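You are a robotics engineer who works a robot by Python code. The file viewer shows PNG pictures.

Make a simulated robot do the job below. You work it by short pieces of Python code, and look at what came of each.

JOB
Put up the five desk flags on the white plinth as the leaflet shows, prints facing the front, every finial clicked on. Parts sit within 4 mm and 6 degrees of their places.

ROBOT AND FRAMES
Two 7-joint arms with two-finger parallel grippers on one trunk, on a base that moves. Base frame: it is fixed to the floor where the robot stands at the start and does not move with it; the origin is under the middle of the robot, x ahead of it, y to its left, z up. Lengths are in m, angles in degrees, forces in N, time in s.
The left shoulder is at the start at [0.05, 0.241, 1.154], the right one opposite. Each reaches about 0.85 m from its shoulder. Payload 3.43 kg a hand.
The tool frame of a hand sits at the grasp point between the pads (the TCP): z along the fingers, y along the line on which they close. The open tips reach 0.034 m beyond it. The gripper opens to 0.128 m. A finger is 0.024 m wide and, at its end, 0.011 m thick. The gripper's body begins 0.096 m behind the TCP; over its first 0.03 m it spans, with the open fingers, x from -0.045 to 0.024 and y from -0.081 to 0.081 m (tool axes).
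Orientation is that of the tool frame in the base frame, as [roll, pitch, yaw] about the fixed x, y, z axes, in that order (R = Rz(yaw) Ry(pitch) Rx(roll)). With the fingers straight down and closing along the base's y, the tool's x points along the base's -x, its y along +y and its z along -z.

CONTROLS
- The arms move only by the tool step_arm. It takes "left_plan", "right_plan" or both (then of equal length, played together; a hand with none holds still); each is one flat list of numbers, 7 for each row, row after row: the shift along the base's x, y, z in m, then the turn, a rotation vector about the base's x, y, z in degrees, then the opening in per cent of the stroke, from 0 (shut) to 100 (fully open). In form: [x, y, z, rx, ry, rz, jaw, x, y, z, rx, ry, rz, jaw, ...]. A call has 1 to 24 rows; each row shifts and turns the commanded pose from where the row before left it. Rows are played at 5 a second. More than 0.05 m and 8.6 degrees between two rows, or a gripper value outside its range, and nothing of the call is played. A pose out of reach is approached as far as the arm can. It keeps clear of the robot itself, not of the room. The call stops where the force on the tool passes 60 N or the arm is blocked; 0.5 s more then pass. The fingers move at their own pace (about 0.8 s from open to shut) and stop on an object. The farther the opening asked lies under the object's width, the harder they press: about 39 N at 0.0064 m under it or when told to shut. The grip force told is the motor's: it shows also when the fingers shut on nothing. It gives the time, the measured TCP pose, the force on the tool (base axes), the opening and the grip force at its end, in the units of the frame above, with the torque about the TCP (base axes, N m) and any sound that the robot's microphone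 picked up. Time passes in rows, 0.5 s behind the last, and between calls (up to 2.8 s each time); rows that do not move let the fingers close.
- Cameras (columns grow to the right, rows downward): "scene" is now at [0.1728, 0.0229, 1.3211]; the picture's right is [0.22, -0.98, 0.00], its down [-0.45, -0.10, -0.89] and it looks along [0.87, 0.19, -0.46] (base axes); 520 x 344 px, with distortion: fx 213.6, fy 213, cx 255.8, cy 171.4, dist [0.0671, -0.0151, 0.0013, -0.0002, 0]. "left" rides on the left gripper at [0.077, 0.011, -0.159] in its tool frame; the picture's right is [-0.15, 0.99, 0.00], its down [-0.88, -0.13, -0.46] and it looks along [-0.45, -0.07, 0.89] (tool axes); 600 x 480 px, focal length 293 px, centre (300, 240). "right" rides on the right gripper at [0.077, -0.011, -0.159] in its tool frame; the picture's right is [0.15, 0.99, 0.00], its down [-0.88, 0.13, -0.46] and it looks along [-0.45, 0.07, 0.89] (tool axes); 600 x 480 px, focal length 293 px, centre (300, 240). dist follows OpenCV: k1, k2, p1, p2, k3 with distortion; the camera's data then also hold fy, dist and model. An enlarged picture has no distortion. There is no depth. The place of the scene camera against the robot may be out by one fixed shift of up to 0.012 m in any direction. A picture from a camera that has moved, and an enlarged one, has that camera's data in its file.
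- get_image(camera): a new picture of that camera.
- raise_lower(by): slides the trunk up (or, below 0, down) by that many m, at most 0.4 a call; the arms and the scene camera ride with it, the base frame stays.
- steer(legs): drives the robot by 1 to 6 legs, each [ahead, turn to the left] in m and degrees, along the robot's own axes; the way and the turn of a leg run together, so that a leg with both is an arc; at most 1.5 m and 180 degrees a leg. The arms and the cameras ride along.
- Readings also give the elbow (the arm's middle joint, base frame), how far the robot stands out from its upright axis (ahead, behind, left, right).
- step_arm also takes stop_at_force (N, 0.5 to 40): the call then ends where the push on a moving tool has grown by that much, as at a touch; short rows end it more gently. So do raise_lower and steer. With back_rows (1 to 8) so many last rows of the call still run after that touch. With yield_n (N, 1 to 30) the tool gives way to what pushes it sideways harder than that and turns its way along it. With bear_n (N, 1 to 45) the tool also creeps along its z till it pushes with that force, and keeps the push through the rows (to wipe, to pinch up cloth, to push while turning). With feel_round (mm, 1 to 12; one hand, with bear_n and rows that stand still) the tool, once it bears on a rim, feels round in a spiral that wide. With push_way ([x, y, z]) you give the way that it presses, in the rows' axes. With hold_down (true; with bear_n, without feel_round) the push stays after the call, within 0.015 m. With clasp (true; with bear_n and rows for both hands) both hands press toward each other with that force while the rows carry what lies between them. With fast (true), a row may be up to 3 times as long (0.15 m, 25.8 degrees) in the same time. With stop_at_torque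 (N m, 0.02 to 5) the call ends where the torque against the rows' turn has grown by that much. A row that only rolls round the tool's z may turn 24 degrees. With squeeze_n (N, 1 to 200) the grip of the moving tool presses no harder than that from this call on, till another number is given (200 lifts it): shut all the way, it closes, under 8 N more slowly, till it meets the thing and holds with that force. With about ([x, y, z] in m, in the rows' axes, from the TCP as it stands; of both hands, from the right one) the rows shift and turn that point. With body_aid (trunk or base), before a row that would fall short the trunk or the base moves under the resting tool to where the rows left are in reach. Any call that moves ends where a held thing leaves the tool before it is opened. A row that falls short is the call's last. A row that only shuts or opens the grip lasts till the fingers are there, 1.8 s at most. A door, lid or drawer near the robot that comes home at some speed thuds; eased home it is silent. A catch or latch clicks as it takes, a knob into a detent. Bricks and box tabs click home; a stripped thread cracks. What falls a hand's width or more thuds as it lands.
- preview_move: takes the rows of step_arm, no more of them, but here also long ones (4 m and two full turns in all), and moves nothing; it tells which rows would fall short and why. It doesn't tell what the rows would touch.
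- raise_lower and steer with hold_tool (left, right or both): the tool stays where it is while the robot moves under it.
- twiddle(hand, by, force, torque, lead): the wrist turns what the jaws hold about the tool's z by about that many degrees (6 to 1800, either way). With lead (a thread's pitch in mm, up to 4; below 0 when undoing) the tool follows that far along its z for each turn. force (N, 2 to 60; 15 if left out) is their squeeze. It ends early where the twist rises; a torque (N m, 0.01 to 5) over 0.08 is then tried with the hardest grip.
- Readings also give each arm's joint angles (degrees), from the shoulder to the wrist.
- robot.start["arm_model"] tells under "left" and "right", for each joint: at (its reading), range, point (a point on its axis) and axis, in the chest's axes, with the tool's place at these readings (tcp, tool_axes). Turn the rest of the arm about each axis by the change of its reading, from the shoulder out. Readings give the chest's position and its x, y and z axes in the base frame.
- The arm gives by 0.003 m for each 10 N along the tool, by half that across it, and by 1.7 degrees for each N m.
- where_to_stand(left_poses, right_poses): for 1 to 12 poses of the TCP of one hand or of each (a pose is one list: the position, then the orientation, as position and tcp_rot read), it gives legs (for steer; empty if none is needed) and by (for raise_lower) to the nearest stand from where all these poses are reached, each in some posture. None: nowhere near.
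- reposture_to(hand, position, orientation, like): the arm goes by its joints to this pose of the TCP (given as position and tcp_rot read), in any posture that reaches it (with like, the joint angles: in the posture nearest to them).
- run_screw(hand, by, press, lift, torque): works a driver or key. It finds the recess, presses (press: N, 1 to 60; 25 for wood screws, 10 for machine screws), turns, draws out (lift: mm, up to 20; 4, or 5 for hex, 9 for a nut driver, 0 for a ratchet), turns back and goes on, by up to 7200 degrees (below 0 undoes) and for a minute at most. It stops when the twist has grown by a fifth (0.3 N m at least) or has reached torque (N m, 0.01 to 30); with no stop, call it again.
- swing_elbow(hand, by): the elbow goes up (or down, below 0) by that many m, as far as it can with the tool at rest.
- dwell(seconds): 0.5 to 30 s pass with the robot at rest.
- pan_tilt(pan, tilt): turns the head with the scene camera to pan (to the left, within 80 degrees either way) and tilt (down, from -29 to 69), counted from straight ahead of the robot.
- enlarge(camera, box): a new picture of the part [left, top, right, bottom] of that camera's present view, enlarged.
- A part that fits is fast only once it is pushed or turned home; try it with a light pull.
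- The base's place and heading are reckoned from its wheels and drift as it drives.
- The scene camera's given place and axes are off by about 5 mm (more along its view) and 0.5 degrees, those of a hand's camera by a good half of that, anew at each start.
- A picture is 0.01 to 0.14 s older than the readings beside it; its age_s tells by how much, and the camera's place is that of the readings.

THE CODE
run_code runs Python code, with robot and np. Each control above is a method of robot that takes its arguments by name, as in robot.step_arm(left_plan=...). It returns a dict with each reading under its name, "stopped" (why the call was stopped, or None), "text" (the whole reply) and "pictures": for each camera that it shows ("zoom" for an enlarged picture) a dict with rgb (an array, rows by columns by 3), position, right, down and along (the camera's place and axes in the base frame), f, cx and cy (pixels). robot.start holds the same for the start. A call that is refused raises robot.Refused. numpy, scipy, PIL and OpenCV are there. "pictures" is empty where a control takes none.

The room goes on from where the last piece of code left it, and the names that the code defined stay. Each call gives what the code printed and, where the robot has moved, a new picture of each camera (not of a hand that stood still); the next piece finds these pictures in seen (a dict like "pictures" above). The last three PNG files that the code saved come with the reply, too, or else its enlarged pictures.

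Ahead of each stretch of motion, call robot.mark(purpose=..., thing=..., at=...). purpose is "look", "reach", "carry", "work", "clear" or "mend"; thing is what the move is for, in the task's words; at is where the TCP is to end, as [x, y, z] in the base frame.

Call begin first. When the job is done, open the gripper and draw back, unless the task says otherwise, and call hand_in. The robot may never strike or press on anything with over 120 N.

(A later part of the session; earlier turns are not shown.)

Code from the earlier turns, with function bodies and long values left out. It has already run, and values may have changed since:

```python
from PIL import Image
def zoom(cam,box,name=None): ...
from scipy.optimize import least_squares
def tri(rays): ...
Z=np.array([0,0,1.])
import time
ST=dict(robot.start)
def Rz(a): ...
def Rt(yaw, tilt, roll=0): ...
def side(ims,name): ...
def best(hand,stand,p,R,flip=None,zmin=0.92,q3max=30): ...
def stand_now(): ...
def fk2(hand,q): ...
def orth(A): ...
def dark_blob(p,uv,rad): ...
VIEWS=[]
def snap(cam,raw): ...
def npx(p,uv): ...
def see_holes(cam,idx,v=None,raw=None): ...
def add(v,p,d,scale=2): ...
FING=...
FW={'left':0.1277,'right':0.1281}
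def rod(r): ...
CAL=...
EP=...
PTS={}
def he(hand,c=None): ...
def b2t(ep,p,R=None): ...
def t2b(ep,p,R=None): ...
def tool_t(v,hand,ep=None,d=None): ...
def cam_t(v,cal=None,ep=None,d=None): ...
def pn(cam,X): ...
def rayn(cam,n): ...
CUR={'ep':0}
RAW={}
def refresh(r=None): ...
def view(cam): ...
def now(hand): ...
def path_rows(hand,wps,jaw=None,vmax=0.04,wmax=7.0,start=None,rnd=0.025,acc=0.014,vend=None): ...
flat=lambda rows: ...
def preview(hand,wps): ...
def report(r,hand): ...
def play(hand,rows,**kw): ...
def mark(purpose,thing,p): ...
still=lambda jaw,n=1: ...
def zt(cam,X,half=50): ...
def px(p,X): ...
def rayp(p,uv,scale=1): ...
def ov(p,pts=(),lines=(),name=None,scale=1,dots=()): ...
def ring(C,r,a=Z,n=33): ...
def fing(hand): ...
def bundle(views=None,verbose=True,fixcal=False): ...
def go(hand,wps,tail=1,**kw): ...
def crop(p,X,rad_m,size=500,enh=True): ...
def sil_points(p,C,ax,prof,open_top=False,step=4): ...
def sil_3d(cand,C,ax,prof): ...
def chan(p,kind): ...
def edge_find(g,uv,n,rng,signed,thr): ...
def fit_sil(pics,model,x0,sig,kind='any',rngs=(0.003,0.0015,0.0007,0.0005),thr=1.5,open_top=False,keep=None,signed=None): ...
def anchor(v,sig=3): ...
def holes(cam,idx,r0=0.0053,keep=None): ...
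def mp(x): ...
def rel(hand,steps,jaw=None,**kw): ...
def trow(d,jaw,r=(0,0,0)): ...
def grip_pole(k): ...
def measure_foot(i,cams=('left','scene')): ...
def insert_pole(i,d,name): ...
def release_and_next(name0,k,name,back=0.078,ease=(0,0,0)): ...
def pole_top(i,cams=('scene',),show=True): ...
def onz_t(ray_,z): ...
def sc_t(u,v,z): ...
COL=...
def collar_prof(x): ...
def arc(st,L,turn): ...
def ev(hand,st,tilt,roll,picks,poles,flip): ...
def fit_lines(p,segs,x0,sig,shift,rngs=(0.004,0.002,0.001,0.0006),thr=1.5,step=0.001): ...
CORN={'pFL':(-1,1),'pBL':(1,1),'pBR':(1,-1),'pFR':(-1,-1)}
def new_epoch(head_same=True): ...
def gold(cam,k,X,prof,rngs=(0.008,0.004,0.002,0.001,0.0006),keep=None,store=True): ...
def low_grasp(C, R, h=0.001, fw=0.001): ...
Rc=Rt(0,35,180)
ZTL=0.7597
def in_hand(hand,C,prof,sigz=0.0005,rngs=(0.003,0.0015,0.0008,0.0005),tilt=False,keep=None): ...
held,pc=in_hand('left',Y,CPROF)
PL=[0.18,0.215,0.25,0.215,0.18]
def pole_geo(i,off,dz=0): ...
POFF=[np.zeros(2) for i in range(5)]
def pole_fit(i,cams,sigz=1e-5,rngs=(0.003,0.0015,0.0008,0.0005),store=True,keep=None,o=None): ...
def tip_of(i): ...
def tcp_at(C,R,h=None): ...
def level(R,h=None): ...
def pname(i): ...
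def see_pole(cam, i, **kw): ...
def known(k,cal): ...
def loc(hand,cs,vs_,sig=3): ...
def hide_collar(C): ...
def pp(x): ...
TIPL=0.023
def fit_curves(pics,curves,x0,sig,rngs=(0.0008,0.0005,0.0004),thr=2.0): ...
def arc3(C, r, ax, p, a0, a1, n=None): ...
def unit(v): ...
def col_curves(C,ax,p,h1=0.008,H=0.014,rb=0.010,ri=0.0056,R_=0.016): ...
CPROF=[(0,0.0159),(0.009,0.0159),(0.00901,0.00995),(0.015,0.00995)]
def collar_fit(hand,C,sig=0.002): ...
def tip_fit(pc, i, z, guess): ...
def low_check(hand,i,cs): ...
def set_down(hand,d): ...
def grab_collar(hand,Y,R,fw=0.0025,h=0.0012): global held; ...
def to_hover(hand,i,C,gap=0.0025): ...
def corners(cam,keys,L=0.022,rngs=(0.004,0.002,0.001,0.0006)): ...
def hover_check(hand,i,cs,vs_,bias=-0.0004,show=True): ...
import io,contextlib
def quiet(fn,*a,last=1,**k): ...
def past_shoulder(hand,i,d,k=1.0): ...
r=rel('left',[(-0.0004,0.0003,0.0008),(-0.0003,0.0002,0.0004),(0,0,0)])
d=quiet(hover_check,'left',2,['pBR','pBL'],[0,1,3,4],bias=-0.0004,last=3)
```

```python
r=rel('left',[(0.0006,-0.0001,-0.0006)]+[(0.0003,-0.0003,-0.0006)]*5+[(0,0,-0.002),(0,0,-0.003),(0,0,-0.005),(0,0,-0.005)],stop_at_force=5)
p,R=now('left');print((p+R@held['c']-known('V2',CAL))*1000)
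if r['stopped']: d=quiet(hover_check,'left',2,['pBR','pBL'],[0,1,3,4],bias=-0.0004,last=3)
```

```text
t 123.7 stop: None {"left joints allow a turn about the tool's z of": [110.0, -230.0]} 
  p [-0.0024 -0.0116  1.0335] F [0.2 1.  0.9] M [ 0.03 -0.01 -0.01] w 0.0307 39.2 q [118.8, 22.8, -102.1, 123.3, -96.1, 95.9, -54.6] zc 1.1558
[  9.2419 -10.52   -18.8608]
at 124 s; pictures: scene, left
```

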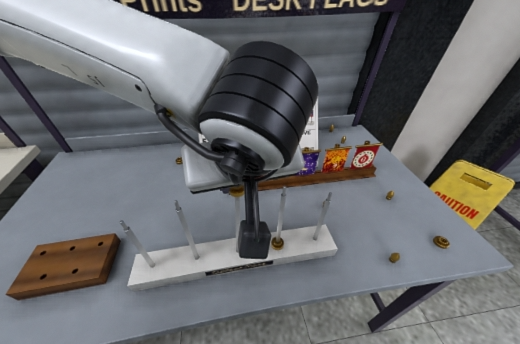

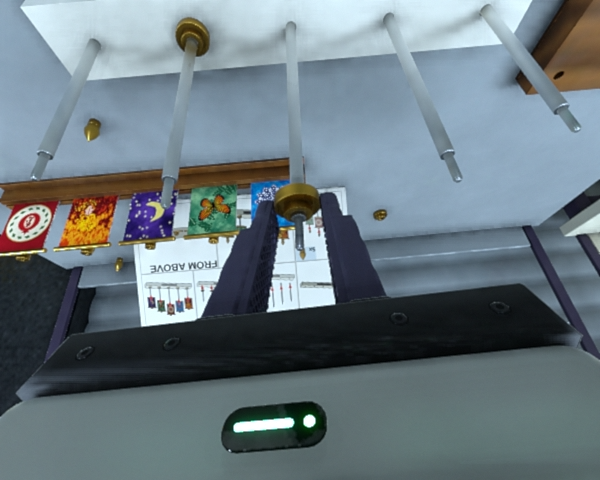

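```python
p,R=now('left');X=known('h2',CAL);b_=np.array([-0.0006,0,0])
r=go('left',[(tcp_at(X+b_+[0,0,0.15],R),R),(tcp_at(X+b_+[0,0,0.03],R),R)],vmax=0.018,acc=0.007,vend=0.005)
def low_check(hand,i,cs):
    loc(hand,cs,[]);p,R=now(hand);C,ax,pc=collar_fit(hand,p+R@held['c'],sig=0.0006);X=known('h%d'%i,CAL)
    print('C-hole',((C-X)*1000).round(2),ax);pc=zt(hand,(C+X)/2,60);ov(crop(pc,(C+X)/2,0.035,400,False),[X],[ring(X,0.0053)],name='z1.png');return C-X
d=low_check('left',2,['pFR','pFL'])
```

```text
t 126.3 stop: None {"left joints allow a turn about the tool's z of": [150.0, -230.0]} 
  p [-0.0118 -0.0004  0.8613] F [ 0.3 -0.3 -0.2] M [-0.02  0.01  0.02] w 0.0307 38.7 q [100.2, 16.6, -120.7, 124.7, -121.4, 88.4, -37.7] zc 1.1562
  rows 13 err mm [ 0.5  0.6 -1.1] deg [-0.14 -0.12  0.08]
left pFR [0. 0.] (0, 38, 9) False
left pFL [0. 0.] (0, 38, 9) False
Traceback (most recent call last):
  File "code99", line 7, in <module>
    d=low_check('left',2,['pFR','pFL'])
  File "code99", line 5, in low_check
    loc(hand,cs,[]);p,R=now(hand);C,ax,pc=collar_fit(hand,p+R@held['c'],sig=0.0006);X=known('h%d'%i,CAL)
    ~~~^^^^^^^^^^^^
  File "code75", line 7, in loc
    anchor(v,sig);print('d',(v['d'][:3]*1000).round(1),np.degrees(v['d'][3:]).round(2))
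                             ~^^^^^
KeyError: 'd'
at 126 s; pictures: scene, left, 455_zoom.png, 456_zoom.png
```

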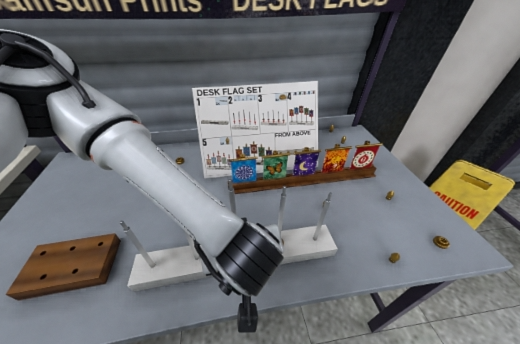

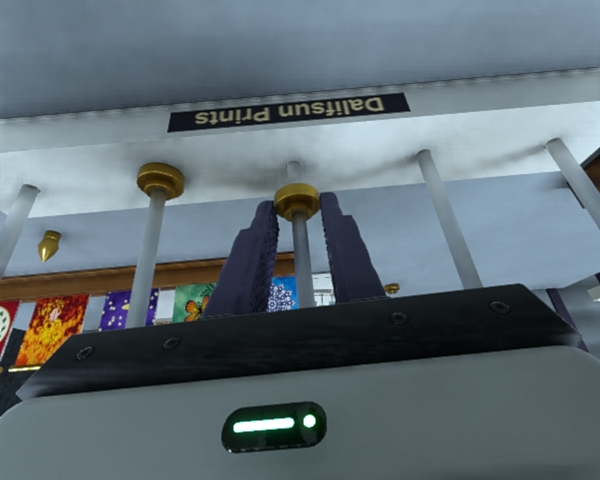

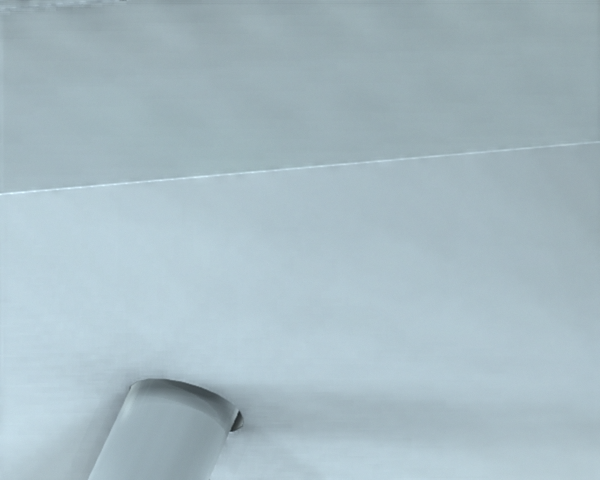

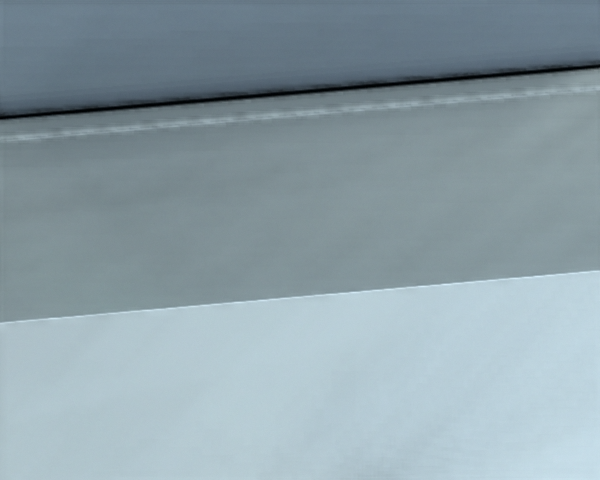

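```python
def loc(hand,cs,vs_,sig=3):
    if cs: corners(hand,cs)
    v=view(hand);v.setdefault('d',np.zeros(6))
    for i in vs_:
        S,pics=pole_fit(i,[hand],store=False);v['obs']['V%d'%i]=pn(cam_t(v),S)
    anchor(v,sig);print('d',(v['d'][:3]*1000).round(1),np.degrees(v['d'][3:]).round(2))
POFF[2]=np.zeros(2)
def lean_scene(idx,cs=('pFL','pFR'),show=True,rngs=(0.006,0.003,0.0015,0.0008,0.0005)):
    with contextlib.redirect_stdout(io.StringIO()): corners('scene',cs);anchor(view('scene'),1)
    ims=[];out=[]
    for i in idx:
        S,pics=pole_fit(i,['scene'],store=False,rngs=rngs);ims.append(ov(crop(pics[0],known('V%d'%i,CAL)+[0,0,.005],0.025,240,False),[known('V%d'%i,CAL)],dots=pics[0]['dots']));out.append((S-known('V%d'%i,CAL))[:2])
    if show: side(ims,'z1.png')
    return out
lean_scene([1,2,3,4])
p,R=now('left');print((p+R@held['c']-X)*1000)
```

```text
pole 1 ['scene'] off mm [-1.57  3.62] dz -0.0 [(6, 0.34)]
pole 2 ['scene'] off mm [-2.11  0.74] dz -0.0 [(218, 0.14)]
pole 3 ['scene'] off mm [ 0.56 -0.19] dz -0.0 [(231, 0.06)]
pole 4 ['scene'] off mm [ 0.12 -0.49] dz -0.0 [(225, 0.08)]
[-0.0367  0.5546 28.9631]
at 126 s; pictures: z1.png
```

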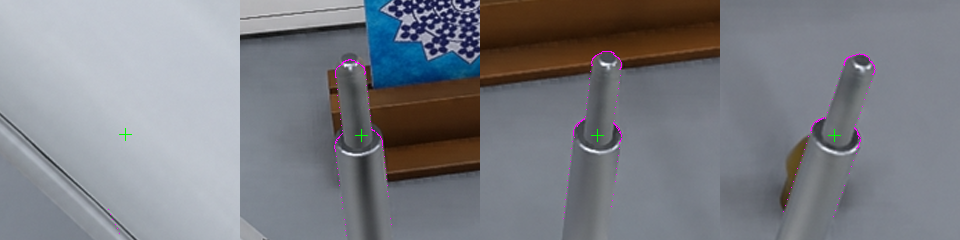

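```python
r=set_down('left',np.array([0.0002,0.0005,0.029]))
p,R=now('left');print((p+R@held['c']-X)*1000)
Rc3=Rt(-15,35,180);COL['c3']=np.array([0.4225,0.1830,ZTL]);g=low_grasp(COL['c3'],Rc3,h=0.0012,fw=0.003)
mark('clear','collar',p+[-0.01,0,0.26])
r=play('left',still(42,2)+path_rows('left',[(p+[-0.012,0.0,0.262],R,42)],vmax=0.045,vend=0.035))
mark('reach','collar',g)
wps=[((0.03,0.03,1.115),Rc,42),((0.22,0.22,1.08),Rc3),(g+[-0.025,0.015,0.08],Rc3),(g+[0,0,0.012],Rc3)]
t=preview('left',wps+[(g,Rc3)]);print(t)
if 'every' in t:
    r=go('left',wps,vmax=0.045,acc=0.03,rnd=0.05,vend=0.006)
    Y,pc=gold('left','c3',COL['c3'],CPROF,store=False)
lean_scene([0,1,2,3,4])
```

```text
t 127.9 stop: None {"left joints allow a turn about the tool's z of": [150.0, -240.0]} 
  p [-0.0128 -0.0008  0.8333] F [ 0.5 -0.2 -0.5] M [ 0.02 -0.03 -0.03] w 0.0307 38.7 q [96.7, 15.2, -123.3, 122.5, -125.1, 87.3, -36.1] zc 1.1561
[-1.1309  0.1975  1.0162]
t 130.8 stop: None {"left joints allow a turn about the tool's z of": [110.0, -230.0]} 
  p [-0.0258 -0.0044  1.0984] F [-0.4 -0.1  0.1] M [-0.02  0.01  0.02] w 0.0538 0.1 q [128.9, 23.1, -97.6, 122.4, -84.2, 98.0, -57.4] zc 1.1563
every row is in reach
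t 134.4 stop: None {"left joints allow a turn about the tool's z of": [0.0, -350.0]} 
  p [0.4102 0.191  0.8044] F [-0.1  0.3 -0.3] M [ 0.01 -0.02 -0.02] w 0.0538 0.1 q [78.4, 37.3, -104.9, 36.0, -83.8, 35.1, -169.4] zc 1.1548
  rows 18 err mm [ 0.1  4.7 -3. ] deg [-0.02  0.05  0.17]
left c3 [0.4197 0.182  0.7597] [(199, 0.13)]
pole 0 ['scene'] off mm [-0.04  0.58] dz -0.0 [(219, 0.07)]
pole 1 ['scene'] off mm [0.17 0.1 ] dz -0.0 [(225, 0.09)]
pole 2 ['scene'] off mm [-0.28  0.66] dz -0.0 [(215, 0.1)]
pole 3 ['scene'] off mm [ 0.51 -0.18] dz -0.0 [(229, 0.06)]
pole 4 ['scene'] off mm [ 0.04 -0.39] dz -0.0 [(225, 0.07)]
at 134 s; pictures: scene, left, z1.png
```

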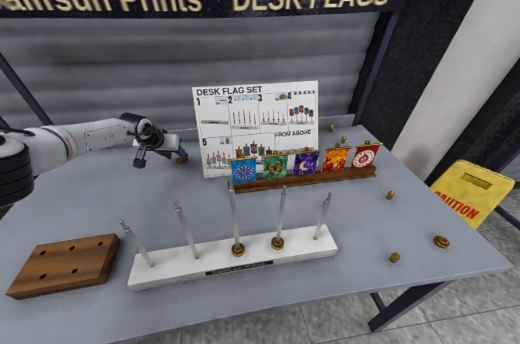

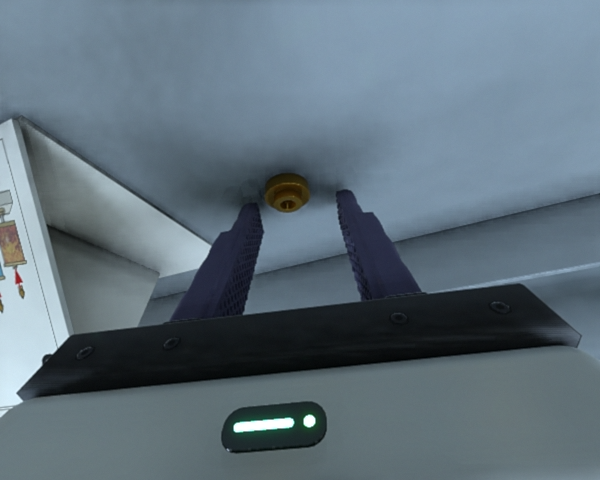

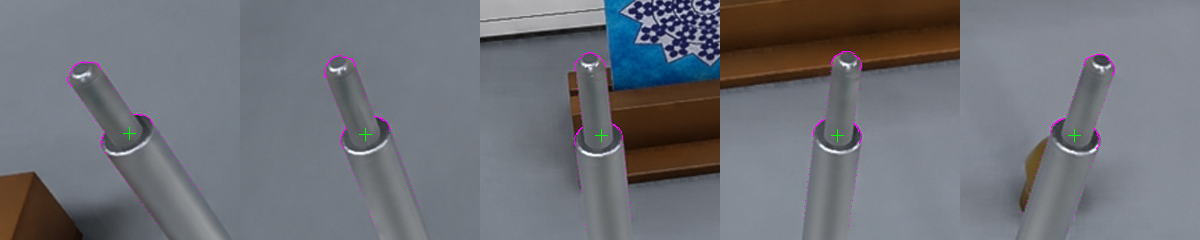

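```python
p,R=now('left');held=dict(c=R.T@(Y-p),ax=R.T@Z)
C,ax,pc=collar_fit('left',Y,sig=0.003);print(C,Y)
w=[x for x in VIEWS if 'c3' in x['obs'] and x['cam']=='left'][0];print(tri([rayn(cam_t(w),w['obs']['c3']),rayn(cam_t(view('left')),pn(cam_t(view('left')),C))]))
```

```text
collar fit [-0.26  0.08  0.02  5.06 -2.92] [(164, 190, 0.046)] [ 0.0164 -0.0063  0.0431]
[0.4194 0.182  0.7597] [0.4197 0.182  0.7597]
(array([0.4187, 0.1827, 0.7614]), [np.float64(0.0007833813704144828), np.float64(0.0007833813704148836)])
at 134 s; pictures: 481_zoom.png
```

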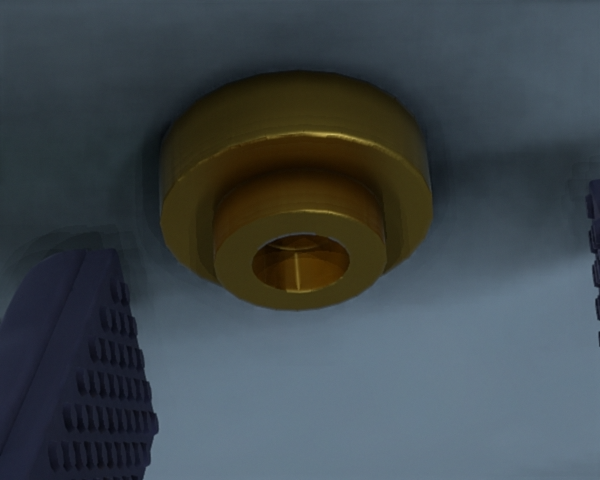

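```python
pc=grab_collar('left',np.r_[C[:2],ZTL],R)
ov(pc,[],fing('left'),dots=pc['dots'],name='z1.png')
p,R=now('left');yaw0=np.degrees(np.arctan2(R[1,2],R[0,2]))
def col_route(i,yaw):
    Rp=level(Rz(np.radians(yaw-yaw0))@R);tg=tcp_at(tip_of(i)+[0,0,0.014],Rp)
    return [(p+[-0.01,0.005,0.05],R),((0.27,0.23,1.03),Rz(np.radians((yaw-yaw0)*0.3))@R),(tg+[0.03,0.01,0.035],Rp),(tg,Rp)],Rp
for i,yaw in[(0,-90),(0,-70),(0,30),(1,25),(4,-25)]:
    wps,Rp=col_route(i,yaw);print(i,yaw,preview('left',wps+[(tcp_at(known('h%d'%i,CAL),Rp),Rp)])[:230])
```

```text
t 135.4 stop: None {"left joints allow a turn about the tool's z of": [0.0, -350.0]} 
  p [0.4084 0.1827 0.7953] F [-0.9  0.5 -0.5] M [ 0.01 -0.    0.  ] w 0.0538 0.1 q [77.5, 36.1, -105.2, 35.4, -84.4, 34.1, -168.2] zc 1.1548
t 136.1 stop: None {'left_mean force': [0.05, 0.12, -0.15], 'right_mean force': [0.1, -0.09, 0.21], "left joints allow a turn about the tool's z of": [0.0, -350.0]} 
  p [0.4085 0.1841 0.7955] F [ 0.5 -0.1  0.3] M [-0.03 -0.02  0.02] w 0.0305 39.3 q [77.5, 36.2, -105.2, 35.4, -84.4, 34.1, -168.1] zc 1.1548
collar fit [-1.78  0.62  1.3   2.18 -0.9 ] [(159, 190, 0.033)] [0.011  0.     0.0354]
[ 0.0001 -0.0009  0.0005] {'c': array([0.011 , 0.    , 0.0354]), 'ax': array([-0.5749, -0.0002, -0.8182])}
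0 -90 left hand would fall short: row 2, 3, 4, 5 (row 2: joint 7 at its end (1 is at the shoulder); short by 0.038 m and 4.0 degrees; another posture of the arm reaches the last pose; with body_aid the robot looks for a place from which
0 -70 left hand would fall short: row 3, 4, 5 (row 3: joint 7 at its end (1 is at the shoulder); short by 0.203 m and 33.0 degrees; another posture of the arm reaches the last pose; with body_aid the robot looks for a place from which t
0 30 left hand would fall short: row 4, 5 (row 4: joint 4 at its end (1 is at the shoulder); short by 0.012 m and 0.0 degrees; another posture of the arm reaches the last pose; with body_aid the robot looks for a place from which the r
1 25 every row is in reach
4 -25 every row is in reach
at 136 s; pictures: scene, left, z1.png
```

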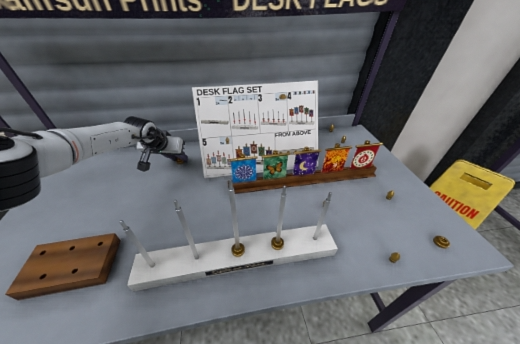

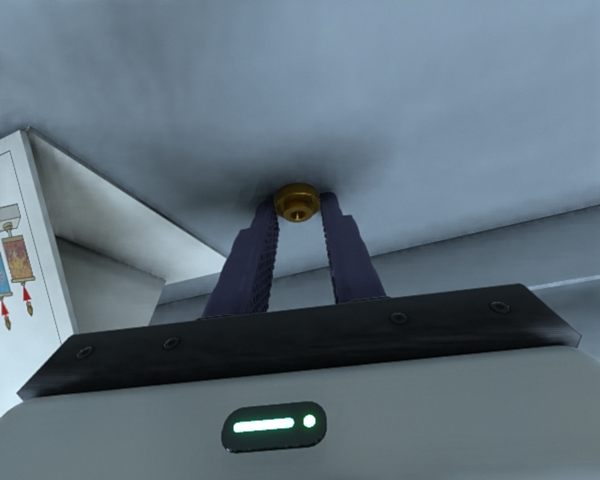

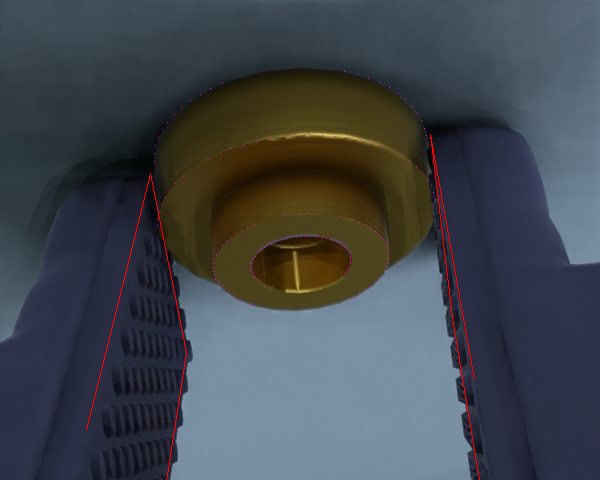

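```python
vsn=view('scene');raw=RAW['scene']
a=zoom('scene',[315,115,385,185]);a['v']=vsn
b=zoom('scene',[225,140,335,200]);b['v']=vsn
ov(a,[COL['c5']],name='z1.png',scale=2);ov(b,name='z2.png',scale=2)
cam=he('left')
for uv in[(60,335),(525,284),(18,397),(580,342)]:
    o,d=rayn(cam,(np.array(uv)-[300,240])/293.3);print(o+d*(0.024-o[0])/d[0])
```

```text
[ 0.024  -0.0665 -0.0974]
[ 0.024   0.0639 -0.0982]
[ 0.024  -0.0613 -0.1174]
[ 0.024   0.0619 -0.1176]
at 136 s; pictures: z1.png, z2.png
```

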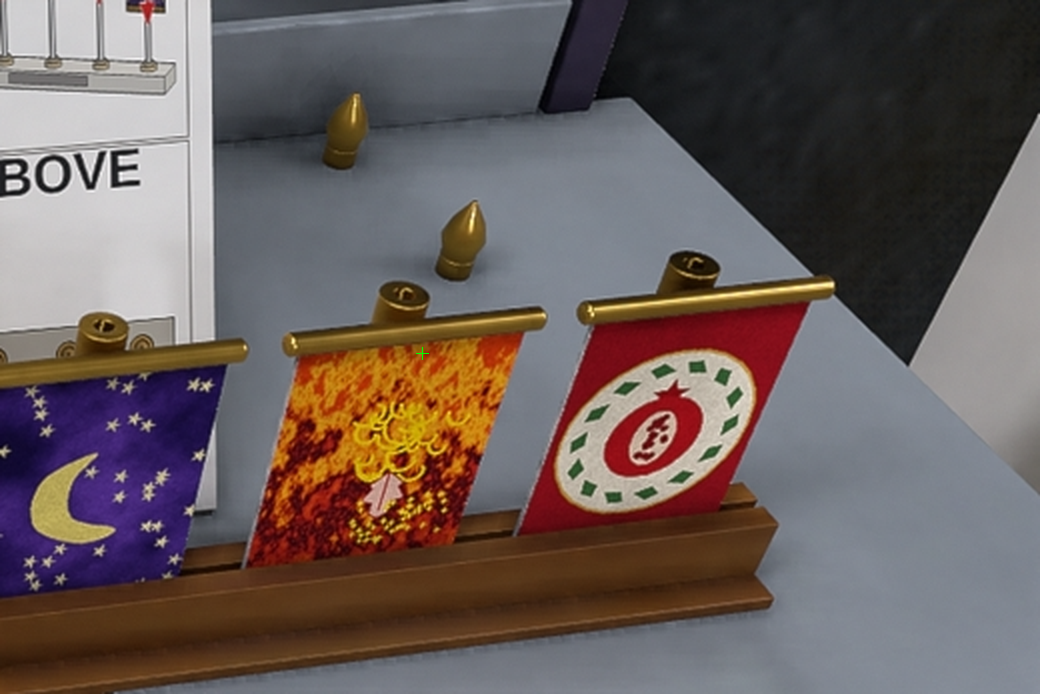

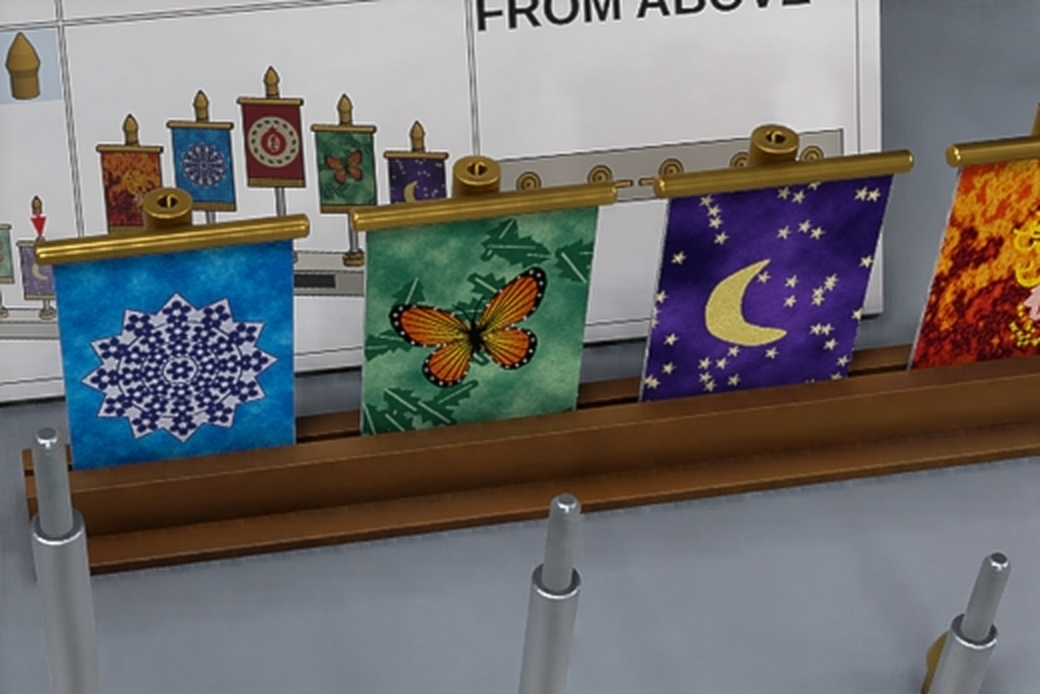

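```python
ZT=0.7605
FIN={}
for k,bs,tp in(('f4',(339,160),(356,95)),('f5',(454,270),(475,201))):
    B_=onz_t(rayp(a,bs,2),ZT);X,e=tri([rayp(a,tp,2),(B_,Z)]);FIN[k]=B_;print(k,B_,X[2]-ZT,e)
for k,uv in(('f1',(333,207)),('f2',(390,198)),('f3',(393,260))): FIN[k]=sc_t(*uv,ZT)
FIN['f1']=np.array([0.113,-0.283,ZT]);print(FIN)
rk=onz_t(rayp(a,(771,607),2),ZT);print('rack FR',rk,onz_t(rayp(b,(90,573),2),ZT))
def onu(ray_,u): o,d=ray_;return o+d*(u-o[0])/d[0]
for u_ in(0.235,0.24):
    print(u_,[onu(rayp(a,uv,2),u_) for uv in((290,345),(543,318),(584,314),(831,288),(515,535),(720,511))])
w=[x for x in VIEWS if x['cam']=='left' and x['st']['t']==77.1][0]
print('blue ring',tri([rayp(b,(168,201),2),rayn(cam_t(w),(np.array([51,198.5])-[300,240])/293.3)]))
print('blue bar left end',tri([rayp(b,(39,252),2),rayn(cam_t(w),(np.array([78,180.5])-[300,240])/293.3)]))
FPROF=[(0,0.008),(0.014,0.008),(0.022,0.010),(0.032,0.006),(0.04,0.001)]
pics=[zt('scene',FIN['f3']+[0,0,.02],43)]
def fp(x): return [(0,x[0]),(x[1],x[0]),(x[2],x[3]),(x[4],x[5]),(x[6],0.001)]
x,info=fit_sil(pics,lambda x:(FIN['f3']+[x[0],x[1],0],Z,fp(x[2:])),[0,0,0.008,0.014,0.022,0.010,0.032,0.006,0.04],[.005,.005,.002,.004,.004,.002,.004,.003,.004],kind='gold',rngs=(0.005,0.003,0.0015,0.0007),thr=2);print(x,info)
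ov(crop(pics[0],FIN['f3']+[0,0,.02],0.03,500,False),dots=pics[0]['dots'],name='z1.png')
```

```text
f4 [ 0.5288 -0.485   0.7605] 0.03429477209311327 [np.float64(0.00011124030624084158), np.float64(0.00011124030624098105)]
f5 [ 0.4356 -0.4966  0.7605] 0.03520738706400406 [np.float64(0.00026964904327084655), np.float64(0.0002696490432709663)]
{'f4': array([ 0.5288, -0.485 ,  0.7605]), 'f5': array([ 0.4356, -0.4966,  0.7605]), 'f1': array([ 0.113 , -0.283 ,  0.7605]), 'f2': array([ 0.1182, -0.4976,  0.7605]), 'f3': array([-0.066 , -0.3781,  0.7605])}
rack FR [ 0.2166 -0.5115  0.7605] [ 0.2173 -0.0088  0.7605]
0.235 [array([ 0.235 , -0.305 ,  0.8907]), array([ 0.235 , -0.3908,  0.8907]), array([ 0.235 , -0.405 ,  0.8905]), array([ 0.235 , -0.4919,  0.8903]), array([ 0.235 , -0.411 ,  0.7944]), array([ 0.235 , -0.4895,  0.7941])]
0.24 [array([ 0.24  , -0.308 ,  0.8867]), array([ 0.24  , -0.3947,  0.8866]), array([ 0.24  , -0.4091,  0.8865]), array([ 0.24  , -0.4969,  0.8863]), array([ 0.24  , -0.4151,  0.7894]), array([ 0.24  , -0.4945,  0.7891])]
blue ring (array([ 0.2583, -0.0467,  0.8877]), [np.float64(0.0003094603982774198), np.float64(0.0003094603982771872)])
blue bar left end (array([ 0.2449, -0.0035,  0.883 ]), [np.float64(0.0004285936462358866), np.float64(0.00042859364623568975)])
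[0.0002 0.0016 0.0072 0.0111 0.0212 0.0082 0.0304 0.0038 0.0355] [(196, 0.08)]
at 136 s; pictures: z1.png
```

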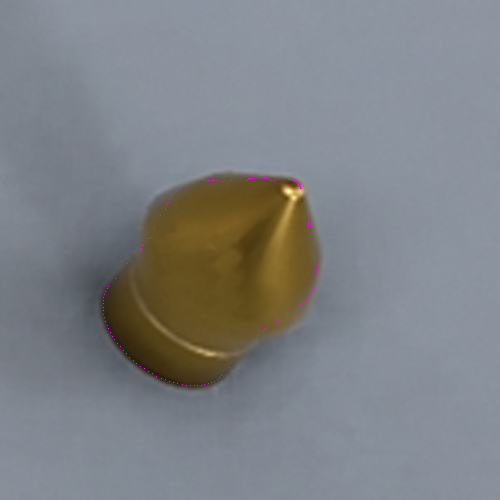

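```python
p,R=now('left');Rm=Rz(np.radians(12-yaw0))@R
wps=[(p+[-0.012,0.003,0.05],R),((0.27,0.20,1.0),Rz(np.radians(12))@R),((0.12,0.19,1.05),Rm)]
t=preview('left',wps);print(t)
if 'every' in t:
    mark('carry','collar',tcp_at(known('h0',CAL),Rm))
    r=go('left',wps,vmax=0.045,rnd=0.05,tail=0)
    r=robot.steer(legs=[[0,22]],hold_tool='left');refresh(r);new_epoch();report(r,'left');print(r['robot x, y, heading'],r['head pan, tilt'],now('right')[0])
```

```text
every row is in reach
t 139.2 stop: None {"left joints allow a turn about the tool's z of": [80.0, -260.0]} 
  p [0.1202 0.1873 1.0521] F [ 0.3 -0.1  0.2] M [ 0.02  0.01 -0.01] w 0.0305 39.0 q [125.2, 65.4, -110.4, 127.2, -106.7, 93.7, -86.6] zc 1.1544
  rows 13 err mm [ 0.2 -2.7  2.1] deg [-0.01 -0.09 -0.16]
t 143.1 stop: None  
  p [0.1213 0.1834 1.0514] F [ 0.2 -0.1 -0.6] M [-0.01  0.02  0.01] w 0.0305 39.0 q [116.1, 32.7, -105.4, 106.4, -104.7, 80.7, -91.7] zc 1.1565
[0.2322, -0.0049, 14.5] [14.1, 42.0] [-0.0609 -0.3808  1.001 ]
at 143 s; pictures: scene, right, left
```

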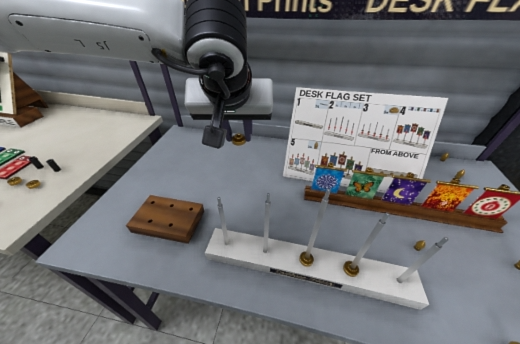

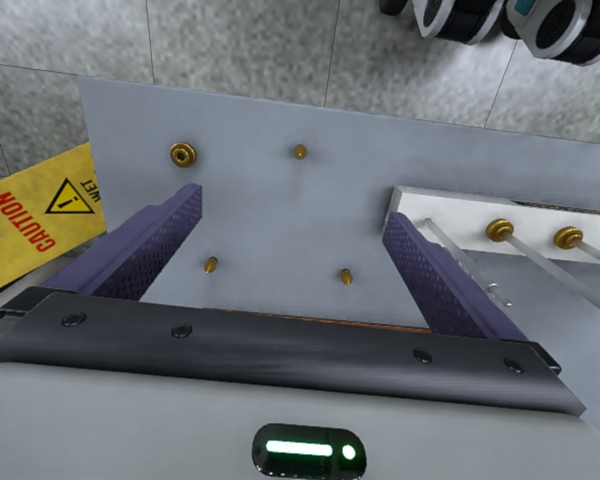

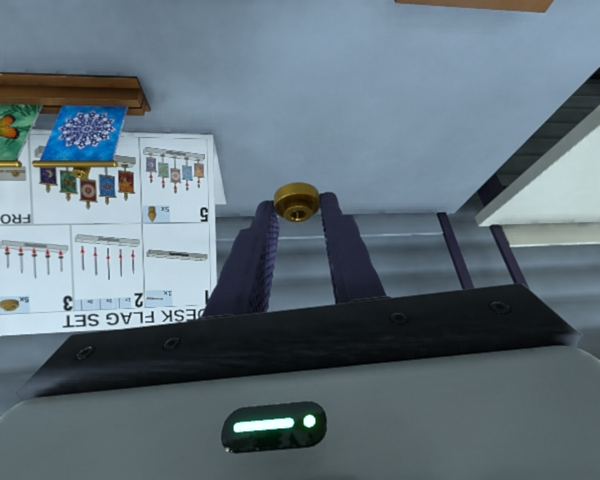

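```python
def reloc(cs=tuple(CORN),poles=(0,1,2,3,4)):
    v=view('scene');ep=EP[CUR['ep']]
    for rg in((0.015,0.008,0.004,0.002,0.001),(0.003,0.0015,0.0006)):
        v['obs'].clear()
        with contextlib.redirect_stdout(io.StringIO()): corners('scene',cs,L=0.03 if rg[0]>0.01 else 0.022,rngs=rg)
        ks=list(v['obs'])
        f=lambda x:np.concatenate([(pn(cam_t(v,ep=dict(T=x,off=ep['off'])),known(k,CAL))-v['obs'][k])/0.0004 for k in ks]+[(x-ep['T'])/[.05,.05,.05]])
        s=least_squares(f,ep['T'],x_scale=0.001,loss='soft_l1');print(ks,'shift',s.x-ep['T'],'cost',round(s.cost,1));ep['T']=s.x
    for i in poles:
        S,pics=pole_fit(i,['scene'],store=False)
reloc()
corners('right',['pFR']);Y,q=gold('right','c4',np.r_[COL['c4'][:2],ZT],CPROF)
for i in(4,): S,pics=pole_fit(i,['right'],store=False)
p,R=now('left');yaw0=np.degrees(np.arctan2(R[1,2],R[0,2]));print(p,yaw0)
for yaw in(12,22):
    Rp=level(Rz(np.radians(yaw-yaw0))@R);tg=tcp_at(tip_of(0)+[0,0,0.014],Rp);wps=[(tg+[0.02,0,0.03],Rp),(tg,Rp)]
    print(preview('left',wps+[(tcp_at(known('h0',CAL),Rp),Rp)])[:200],best('left',stand_now(),tg,Rp,1))
```

```text
['pFL', 'pBL', 'pBR', 'pFR'] shift [ 0.001   0.0011 -0.0057] cost 0.6
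['pFL', 'pBL', 'pBR', 'pFR'] shift [-0.      0.     -0.0005] cost 0.1
pole 0 ['scene'] off mm [-0.07  0.44] dz -0.0 [(234, 0.07)]
pole 1 ['scene'] off mm [ 0.1  -0.07] dz -0.0 [(226, 0.08)]
pole 2 ['scene'] off mm [-0.15  0.49] dz 0.0 [(232, 0.05)]
pole 3 ['scene'] off mm [ 0.46 -0.31] dz -0.0 [(214, 0.05)]
pole 4 ['scene'] off mm [ 0.04 -0.62] dz -0.0 [(231, 0.06)]
right pFR [-1.3  -3.79] (38, 38, 0.03) True
right c4 [-0.0433 -0.5308  0.7605] [(160, 0.08)]
pole 4 ['right'] off mm [-1.29 -3.53] dz -0.0 [(284, 0.08)]
[0.1189 0.1834 1.0514] 11.901802382298337
every row is in reach (np.float64(9.328348640479874), array([  96.2548,   38.7832,  -83.2015,  134.6717, -112.8443,  105.1495,  -75.1913]))
every row is in reach (np.float64(13.263750945839433), array([ 111.9053,   33.1181,  -98.8967,  130.7362, -104.4047,   98.2676,  -60.7664]))
at 143 s; pictures: scene, 518_zoom.png, 519_zoom.png, 520_zoom.png
```

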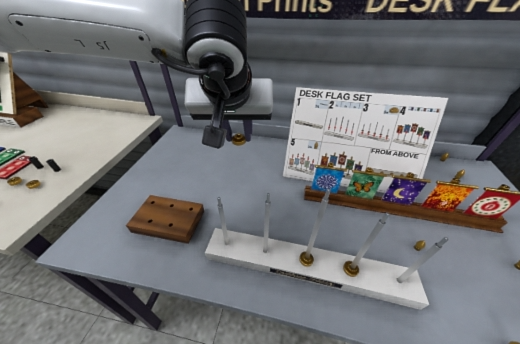

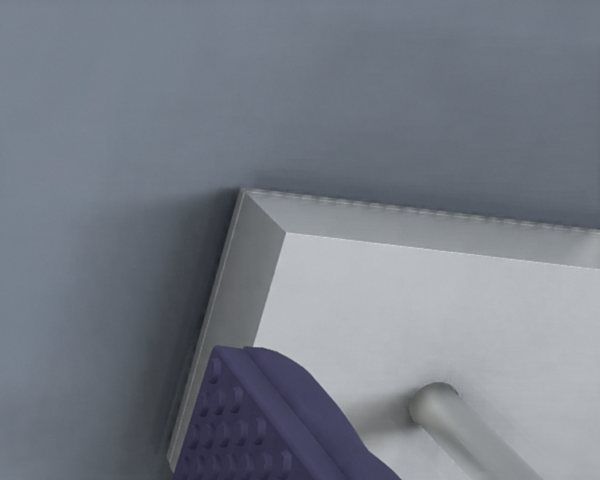

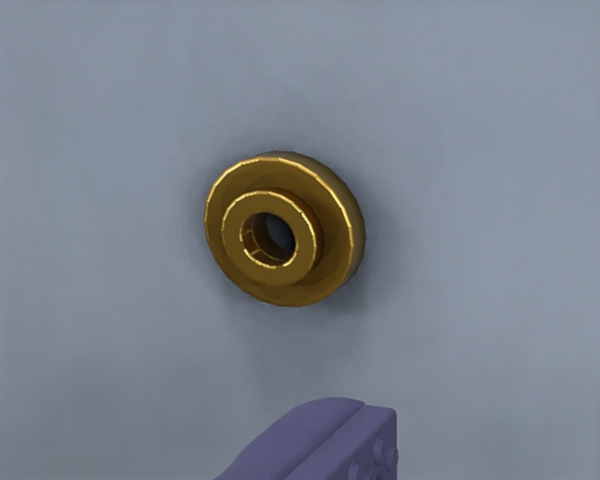

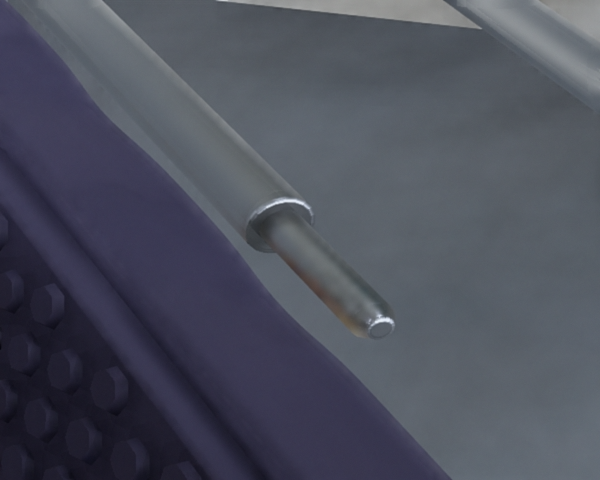

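```python
ep=EP[CUR['ep']];print(ep['off'],CUR['sp']-np.array(ST['chest position']),ST['chest axes'])
for e in range(3):
    ws=[w for w in VIEWS if w.get('ep')==e];A=EP[e]['A']
    m=np.mean([w['sp']-np.array(w['st']['chest position']) for w in ws],0);w=[x for x in ws if x['cam']=='scene'][-1]
    print(e,len(ws),A.T@m,A.T@EP[e]['off'],A.T@w['raw']['right'],A.T@w['raw']['along'])
for hd in('left','right'):
    v=view(hd);print(hd,b2t(ep,v['raw']['position'])-cam_t(v,d=np.zeros(6))[0],v['st'][hd+'_joint angles'])
for w in [x for x in VIEWS if x['cam']=='right' and 'ep' in x]: print(w['st']['t'],w['ep'],EP[w['ep']]['A'].T@Rz(EP[w['ep']]['T'][2])@(b2t(EP[w['ep']],w['raw']['position'])-cam_t(w,d=np.zeros(6))[0]),w['st']['right_joint angles'])
```

```text
[0.1526 0.0636 0.1416] [0.1507 0.0634 0.1414] [[0.9676, 0.2526, 0.0], [-0.2526, 0.9676, 0.0001], [0.0, -0.0001, 1.0]]
0 33 [0.1625 0.023  0.1416] [0.1631 0.0218 0.1411] [ 0.2429 -0.9701  0.    ] [ 0.7213  0.1805 -0.6688]
1 33 [0.1626 0.0237 0.1422] [0.1637 0.023  0.1416] [ 0.2429 -0.97   -0.0002] [ 0.7209  0.1806 -0.6691]
2 2 [0.1618 0.0233 0.1414] [0.1637 0.023  0.1416] [ 0.243 -0.97  -0.   ] [ 0.7211  0.1806 -0.6688]
left [ 0.0043 -0.0021 -0.0028] [116.1, 32.7, -105.4, 106.4, -104.7, 80.7, -91.7]
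right [ 0.0025 -0.0022  0.0018] [-15.6, 117.1, 12.8, 108.3, 113.5, -78.0, 22.5]
4.3 0 [ 0.0028 -0.0024  0.0008] [-15.4, 117.3, 12.8, 108.2, 114.0, -78.3, 22.5]
6.6 0 [ 0.0028 -0.0022  0.0008] [-15.5, 117.2, 12.7, 108.3, 113.8, -78.1, 22.6]
15.7 0 [ 0.0029 -0.0026  0.0009] [-15.6, 117.2, 12.7, 108.4, 113.8, -78.0, 22.6]
31.3 0 [ 0.0024 -0.003   0.0017] [-15.6, 117.2, 12.7, 108.4, 113.7, -77.9, 22.6]
44.7 0 [ 0.0025 -0.003   0.0016] [-15.8, 117.1, 12.6, 108.5, 113.6, -77.7, 22.7]
71.5 0 [ 0.0025 -0.0031  0.0018] [-15.6, 117.2, 12.7, 108.4, 113.8, -78.0, 22.6]
77.1 1 [ 0.0033 -0.0016  0.0013] [-15.6, 117.2, 12.8, 108.2, 113.8, -78.0, 22.5]
143.1 2 [ 0.0026 -0.0022  0.0018] [-15.6, 117.1, 12.8, 108.3, 113.5, -78.0, 22.5]
at 143 s; pictures: none, as the robot has not moved
```

```python
CAL['scene']=np.r_[CAL['scene'][:6],0,0,0]
def cam_t(v,cal=None,ep=None,d=None):
    cal=cal or CAL; ep=ep or EP[v['ep']]
    if v['cam']=='scene':
        r=v['raw'];c=cal['scene']
        if 'A' not in v: v['A']=orth(np.array([r['right'],r['down'],r['along']]).T)
        A=v['A'];p,R=b2t(ep,r['position']+A@c[:3]+c[6:9],A@rod(c[3:6]))
        d=v.get('d') if d is None else d
        if d is not None: p=p+d[:3]; R=rod(d[3:])@R
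        return p,R
    p,R=tool_t(v,v['cam'],ep,d); t,Q=he(v['cam'],cal[v['cam']]); return p+R@t,R@Q
def bundle(views=None,verbose=False):
    views=[v for v in (views or VIEWS) if v['obs'] and 'ep' in v and not v.get('skip')]
    cnt={}
    for v in views:
        for k in v['obs']: cnt[k]=cnt.get(k,0)+1
    names=[k for k in cnt if known(k,CAL) is None and cnt[k]>1]
    for k in names:
        if k not in PTS: PTS[k]=tri([rayn(cam_t(v),v['obs'][k]) for v in views if k in v['obs']])[0]
    eps=sorted({v['ep'] for v in views}); keys=['left','right','scene','fing','pitch','zp']
    x0=np.concatenate([CAL[k] for k in keys]+[np.r_[EP[e]['T'],EP[e]['off']] for e in eps]+[v.get('d',np.zeros(6)) for v in views]+[PTS[k] for k in names])
    def un(x):
        i=0;cal={}
        for k in keys: n=len(CAL[k]);cal[k]=x[i:i+n];i+=n
        E={}
        for e in eps: E[e]=dict(T=x[i:i+3],off=x[i+3:i+6]);i+=6
        D=x[i:i+6*len(views)].reshape(-1,6);i+=6*len(views)
        return cal,E,D,dict(zip(names,x[i:].reshape(-1,3)))
    ng=sum(len(CAL[k]) for k in keys)+6*len(eps)
    def f(x,show=False,sp=None):
        cal,E,D,Pp=un(x);r=[]
        for hd in('left','right'):
            r+=[cal[hd][:3]/0.002,cal[hd][3:]/np.radians(.25)];cam=he(hd,cal[hd]);a,zt_,dy=cal['fing']
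            for p,uv,(sx,sy) in FING[hd]: r.append((pn(cam,[sx*a,sy*(FW[hd]/2+dy),zt_])-npx(p,uv))/0.0012)
        r+=[(cal['fing']-[0.012,0.034,0])/[0.001,0.0004,0.0005],cal['scene'][:3]/0.005,cal['scene'][3:6]/np.radians(.5),cal['scene'][6:]/0.007,(cal['pitch']-0.098)/0.0002]
        for e in eps: r.append((E[e]['off']-EP[e]['off0'])/EP[e].get('sig',0.001))
        if sp is not None: sp+=[[] for _ in range(sum(len(a) for a in r))]
        for iv,(v,d) in enumerate(zip(views,D)):
            s=0.25 if v['cam']=='scene' else v.get('sig',1)
            r+=[d[:3]/(0.0003*s),d[3:]/np.radians(0.05*s)];cam=cam_t(v,cal,E[v['ep']],d);rr=[]
            vi=list(range(ng+6*iv,ng+6*iv+6))
            if sp is not None: sp+=[vi]*6
            for k,n in v['obs'].items():
                X=known(k,cal); sg=0.0012 if k[0]=='V' else 0.0005; pi=[]
                if X is None:
                    X=Pp.get(k); sg=0.0008
                    if X is not None and sp is not None: j=ng+6*len(views)+3*names.index(k); pi=[j,j+1,j+2]
                if X is not None:
                    rr.append((pn(cam,X)-n)/sg)
                    if sp is not None: sp+=[vi+pi]*2
            r+=rr
            if show and rr and v['ep']==eps[-1]: print(v['cam'],v['st']['t'],'rms',np.sqrt(np.mean(np.square(rr))).round(2),'d',(d[:3]*1000).round(1),np.degrees(d[3:]).round(2))
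        return np.concatenate(r)
    sp=[];f(x0,sp=sp);M=np.zeros((len(sp),len(x0)),bool)
    for i,cs in enumerate(sp): M[i,cs]=True
    def jac(x):
        r0=f(x);J=np.zeros((len(r0),len(x)));e=1e-6
        for j in range(ng): y=x.copy();y[j]+=e;J[:,j]=(f(y)-r0)/e
        for cols in [np.arange(ng+k,ng+6*len(views),6) for k in range(6)]+[np.arange(ng+6*len(views)+k,len(x),3) for k in range(3)]:
            y=x.copy();y[cols]+=e;J[:,cols]=M[:,cols]*((f(y)-r0)/e)[:,None]
        return J
    s=least_squares(f,x0,jac,x_scale=0.001,loss='soft_l1',f_scale=2.0,max_nfev=12)
    cal,E,D,Pp=un(s.x)
    if verbose: f(s.x,True)
    for k in keys: CAL[k]=cal[k].copy()
    for e in eps: EP[e].update(T=E[e]['T'].copy(),off=E[e]['off'].copy())
    for v,d in zip(views,D): v['d']=d.copy()
    PTS.update({k:x.copy() for k,x in Pp.items()})
    print('cost',round(s.cost,1),*[(k,(CAL[k][:3]*1000).round(1),np.degrees(CAL[k][3:6]).round(2)) for k in('left','right','scene')],CAL['scene'][6:]*1000)
    print(CAL['fing'],CAL['pitch'],CAL['zp'],[(EP[e]['T'],(EP[e]['off']-EP[e]['off0']).round(4)) for e in eps[-1:]])
for w in VIEWS:
    if w['st']['t']>88: w['obs'].pop('S2_0',None)
    if w['st']['t'] in(126.3,) and w['cam']=='scene': w['skip']=True
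v=view('right');S,pics=pole_fit(4,['right'],store=False,o=(-0.001,-0.0035));v['obs']['V4']=pn(cam_t(v),S)
v=view('scene')
for i in range(5):
    with contextlib.redirect_stdout(io.StringIO()): S,pics=pole_fit(i,['scene'],store=False)
    v['obs']['V%d'%i]=pn(cam_t(v),S)
t0=time.time();bundle(verbose=True);print(time.time()-t0,PTS['c4'],now('left')[0])
Image.fromarray(np.zeros((4,4,3),np.uint8)).save('z1.png')
```

```text
pole 4 ['right'] off mm [-1.3  -3.56] dz -0.0 [(280, 0.09)]
scene 143.1 rms 0.49 d [-0. -0. -0.] [-0.01  0.   -0.01]
right 143.1 rms 0.69 d [0.1 0.8 0.1] [ 0.06 -0.01  0.02]
cost 110.0 ('left', array([ 1.7,  0.9, -2. ]), array([-0.04, -0.1 ,  0.  ])) ('right', array([1.8, 1.6, 1.8]), array([0.07, 0.23, 0.22])) ('scene', array([ 5. , -4.7, 10.5]), array([-0.29, -0.01,  0.09])) [ 1.614  -0.7678 -0.1804]
[0.0116 0.0336 0.001 ] [0.0982] [0.7964] [(array([0.6627, 0.0664, 0.2841]), array([ 0.    , -0.0008, -0.0001]))]
5.090502500534058 [-0.0421 -0.5267  0.7617] [0.1196 0.1857 1.0514]
at 143 s; pictures: none, as the robot has not moved
```

```python
p,R=now('left');yaw0=np.degrees(np.arctan2(R[1,2],R[0,2]))
Rp=level(Rz(np.radians(20-yaw0))@R);tg=tcp_at(tip_of(0)+[0,0,0.014],Rp)
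mark('carry','collar',tcp_at(known('h0',CAL),Rp))
r=go('left',[(tg+[0.012,0,0.025],Rp),(tg,Rp)],vmax=0.035,vend=0.005)
loc('left',['pFL','pBL'],[1,0])
p,R=now('left');C,ax,pc=collar_fit('left',p+R@held['c'],sig=0.0006);print('C-tip',(C-tip_of(0))*1000)
v=view('left');print({k:((pn(cam_t(v),known(k,CAL))-n)*250).round(2) for k,n in v['obs'].items() if known(k,CAL) is not None})
ov(pc,[tip_of(0)],dots=pc['dots'],name='z1.png')
```

```text
t 144.9 stop: None {"left joints allow a turn about the tool's z of": [110.0, -240.0]} 
  p [-0.0105  0.192   1.0172] F [-1.  -0.2  0.1] M [-0.01  0.   -0.01] w 0.0305 39.8 q [118.2, 33.5, -105.5, 131.9, -103.2, 91.3, -61.6] zc 1.1575
  rows 8 err mm [ 0.2 -0.4 -1.5] deg [-0.19  0.05 -0.02]
left pFL [-1.18 -1.27] (38, 38, 0.02) True
left pBL [-1.24 -1.24] (38, 38, 0.01) True
pole 1 ['left'] off mm [-1.52 -1.65] dz 0.0 [(339, 0.09)]
pole 0 ['left'] off mm [-1.64 -1.31] dz -0.0 [(292, 0.05)]
d [ 2.1  1.5 -0.4] [-0.02  0.19  0.01]
collar fit [ 0.11 -0.04 -0.12  3.03  2.48] [(181, 190, 0.041)] [ 0.011  -0.      0.0356]
C-tip [ 2.3235  0.8696 11.9978]
{'pFL': array([ 0.01, -0.13]), 'pBL': array([-0.03,  0.11]), 'V1': array([ 0.05, -0.05]), 'V0': array([-0.05,  0.09])}
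at 145 s; pictures: scene, left, z1.png
```

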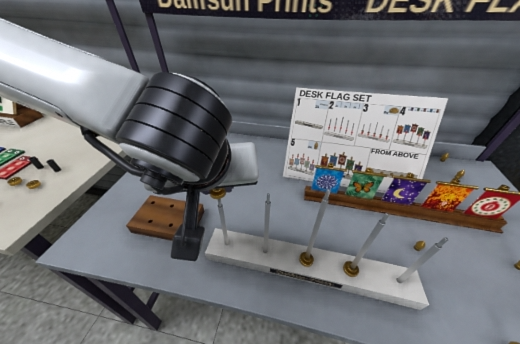

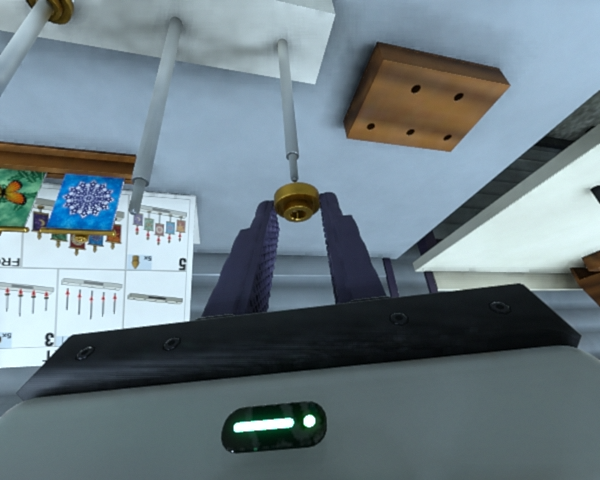

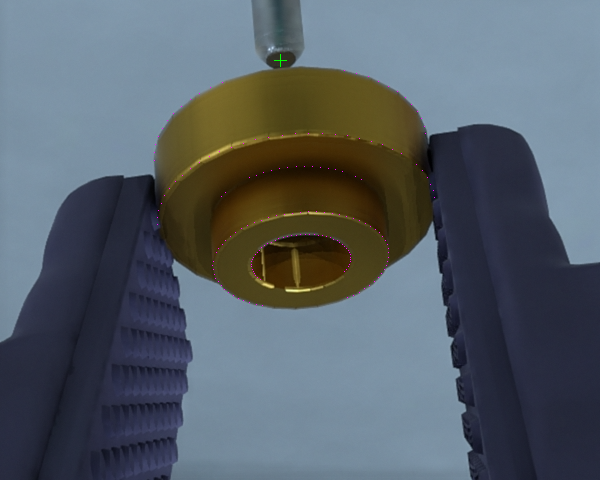

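```python
mark('work','collar down the left end pole',tcp_at(known('h0',CAL),R))
r=to_hover('left',0,C,gap=0.002)
d=quiet(hover_check,'left',0,['pFL','pBL'],[1],bias=-0.0003,last=3)
```

```text
t 146.7 stop: None {"left joints allow a turn about the tool's z of": [120.0, -240.0]} 
  p [-0.0136  0.1925  0.9843] F [ 0.2 -0.1  0.2] M [-0.01 -0.01 -0.04] w 0.0305 39.1 q [114.3, 32.6, -108.7, 133.4, -108.8, 90.3, -57.9] zc 1.1575
d [1.7 1.5 0.2] [-0.11 -0.04 -0.01]
collar fit [ 0.13 -0.04 -0.1   0.24  1.19] [(180, 190, 0.034)] [ 0.0109 -0.      0.0356]
tip fit [(86, 86, 0.036)]
C-shoulder [-1.26  1.01  2.97] tip off [ 0.09  0.42 -0.3 ]
at 147 s; pictures: scene, left, z1.png
```

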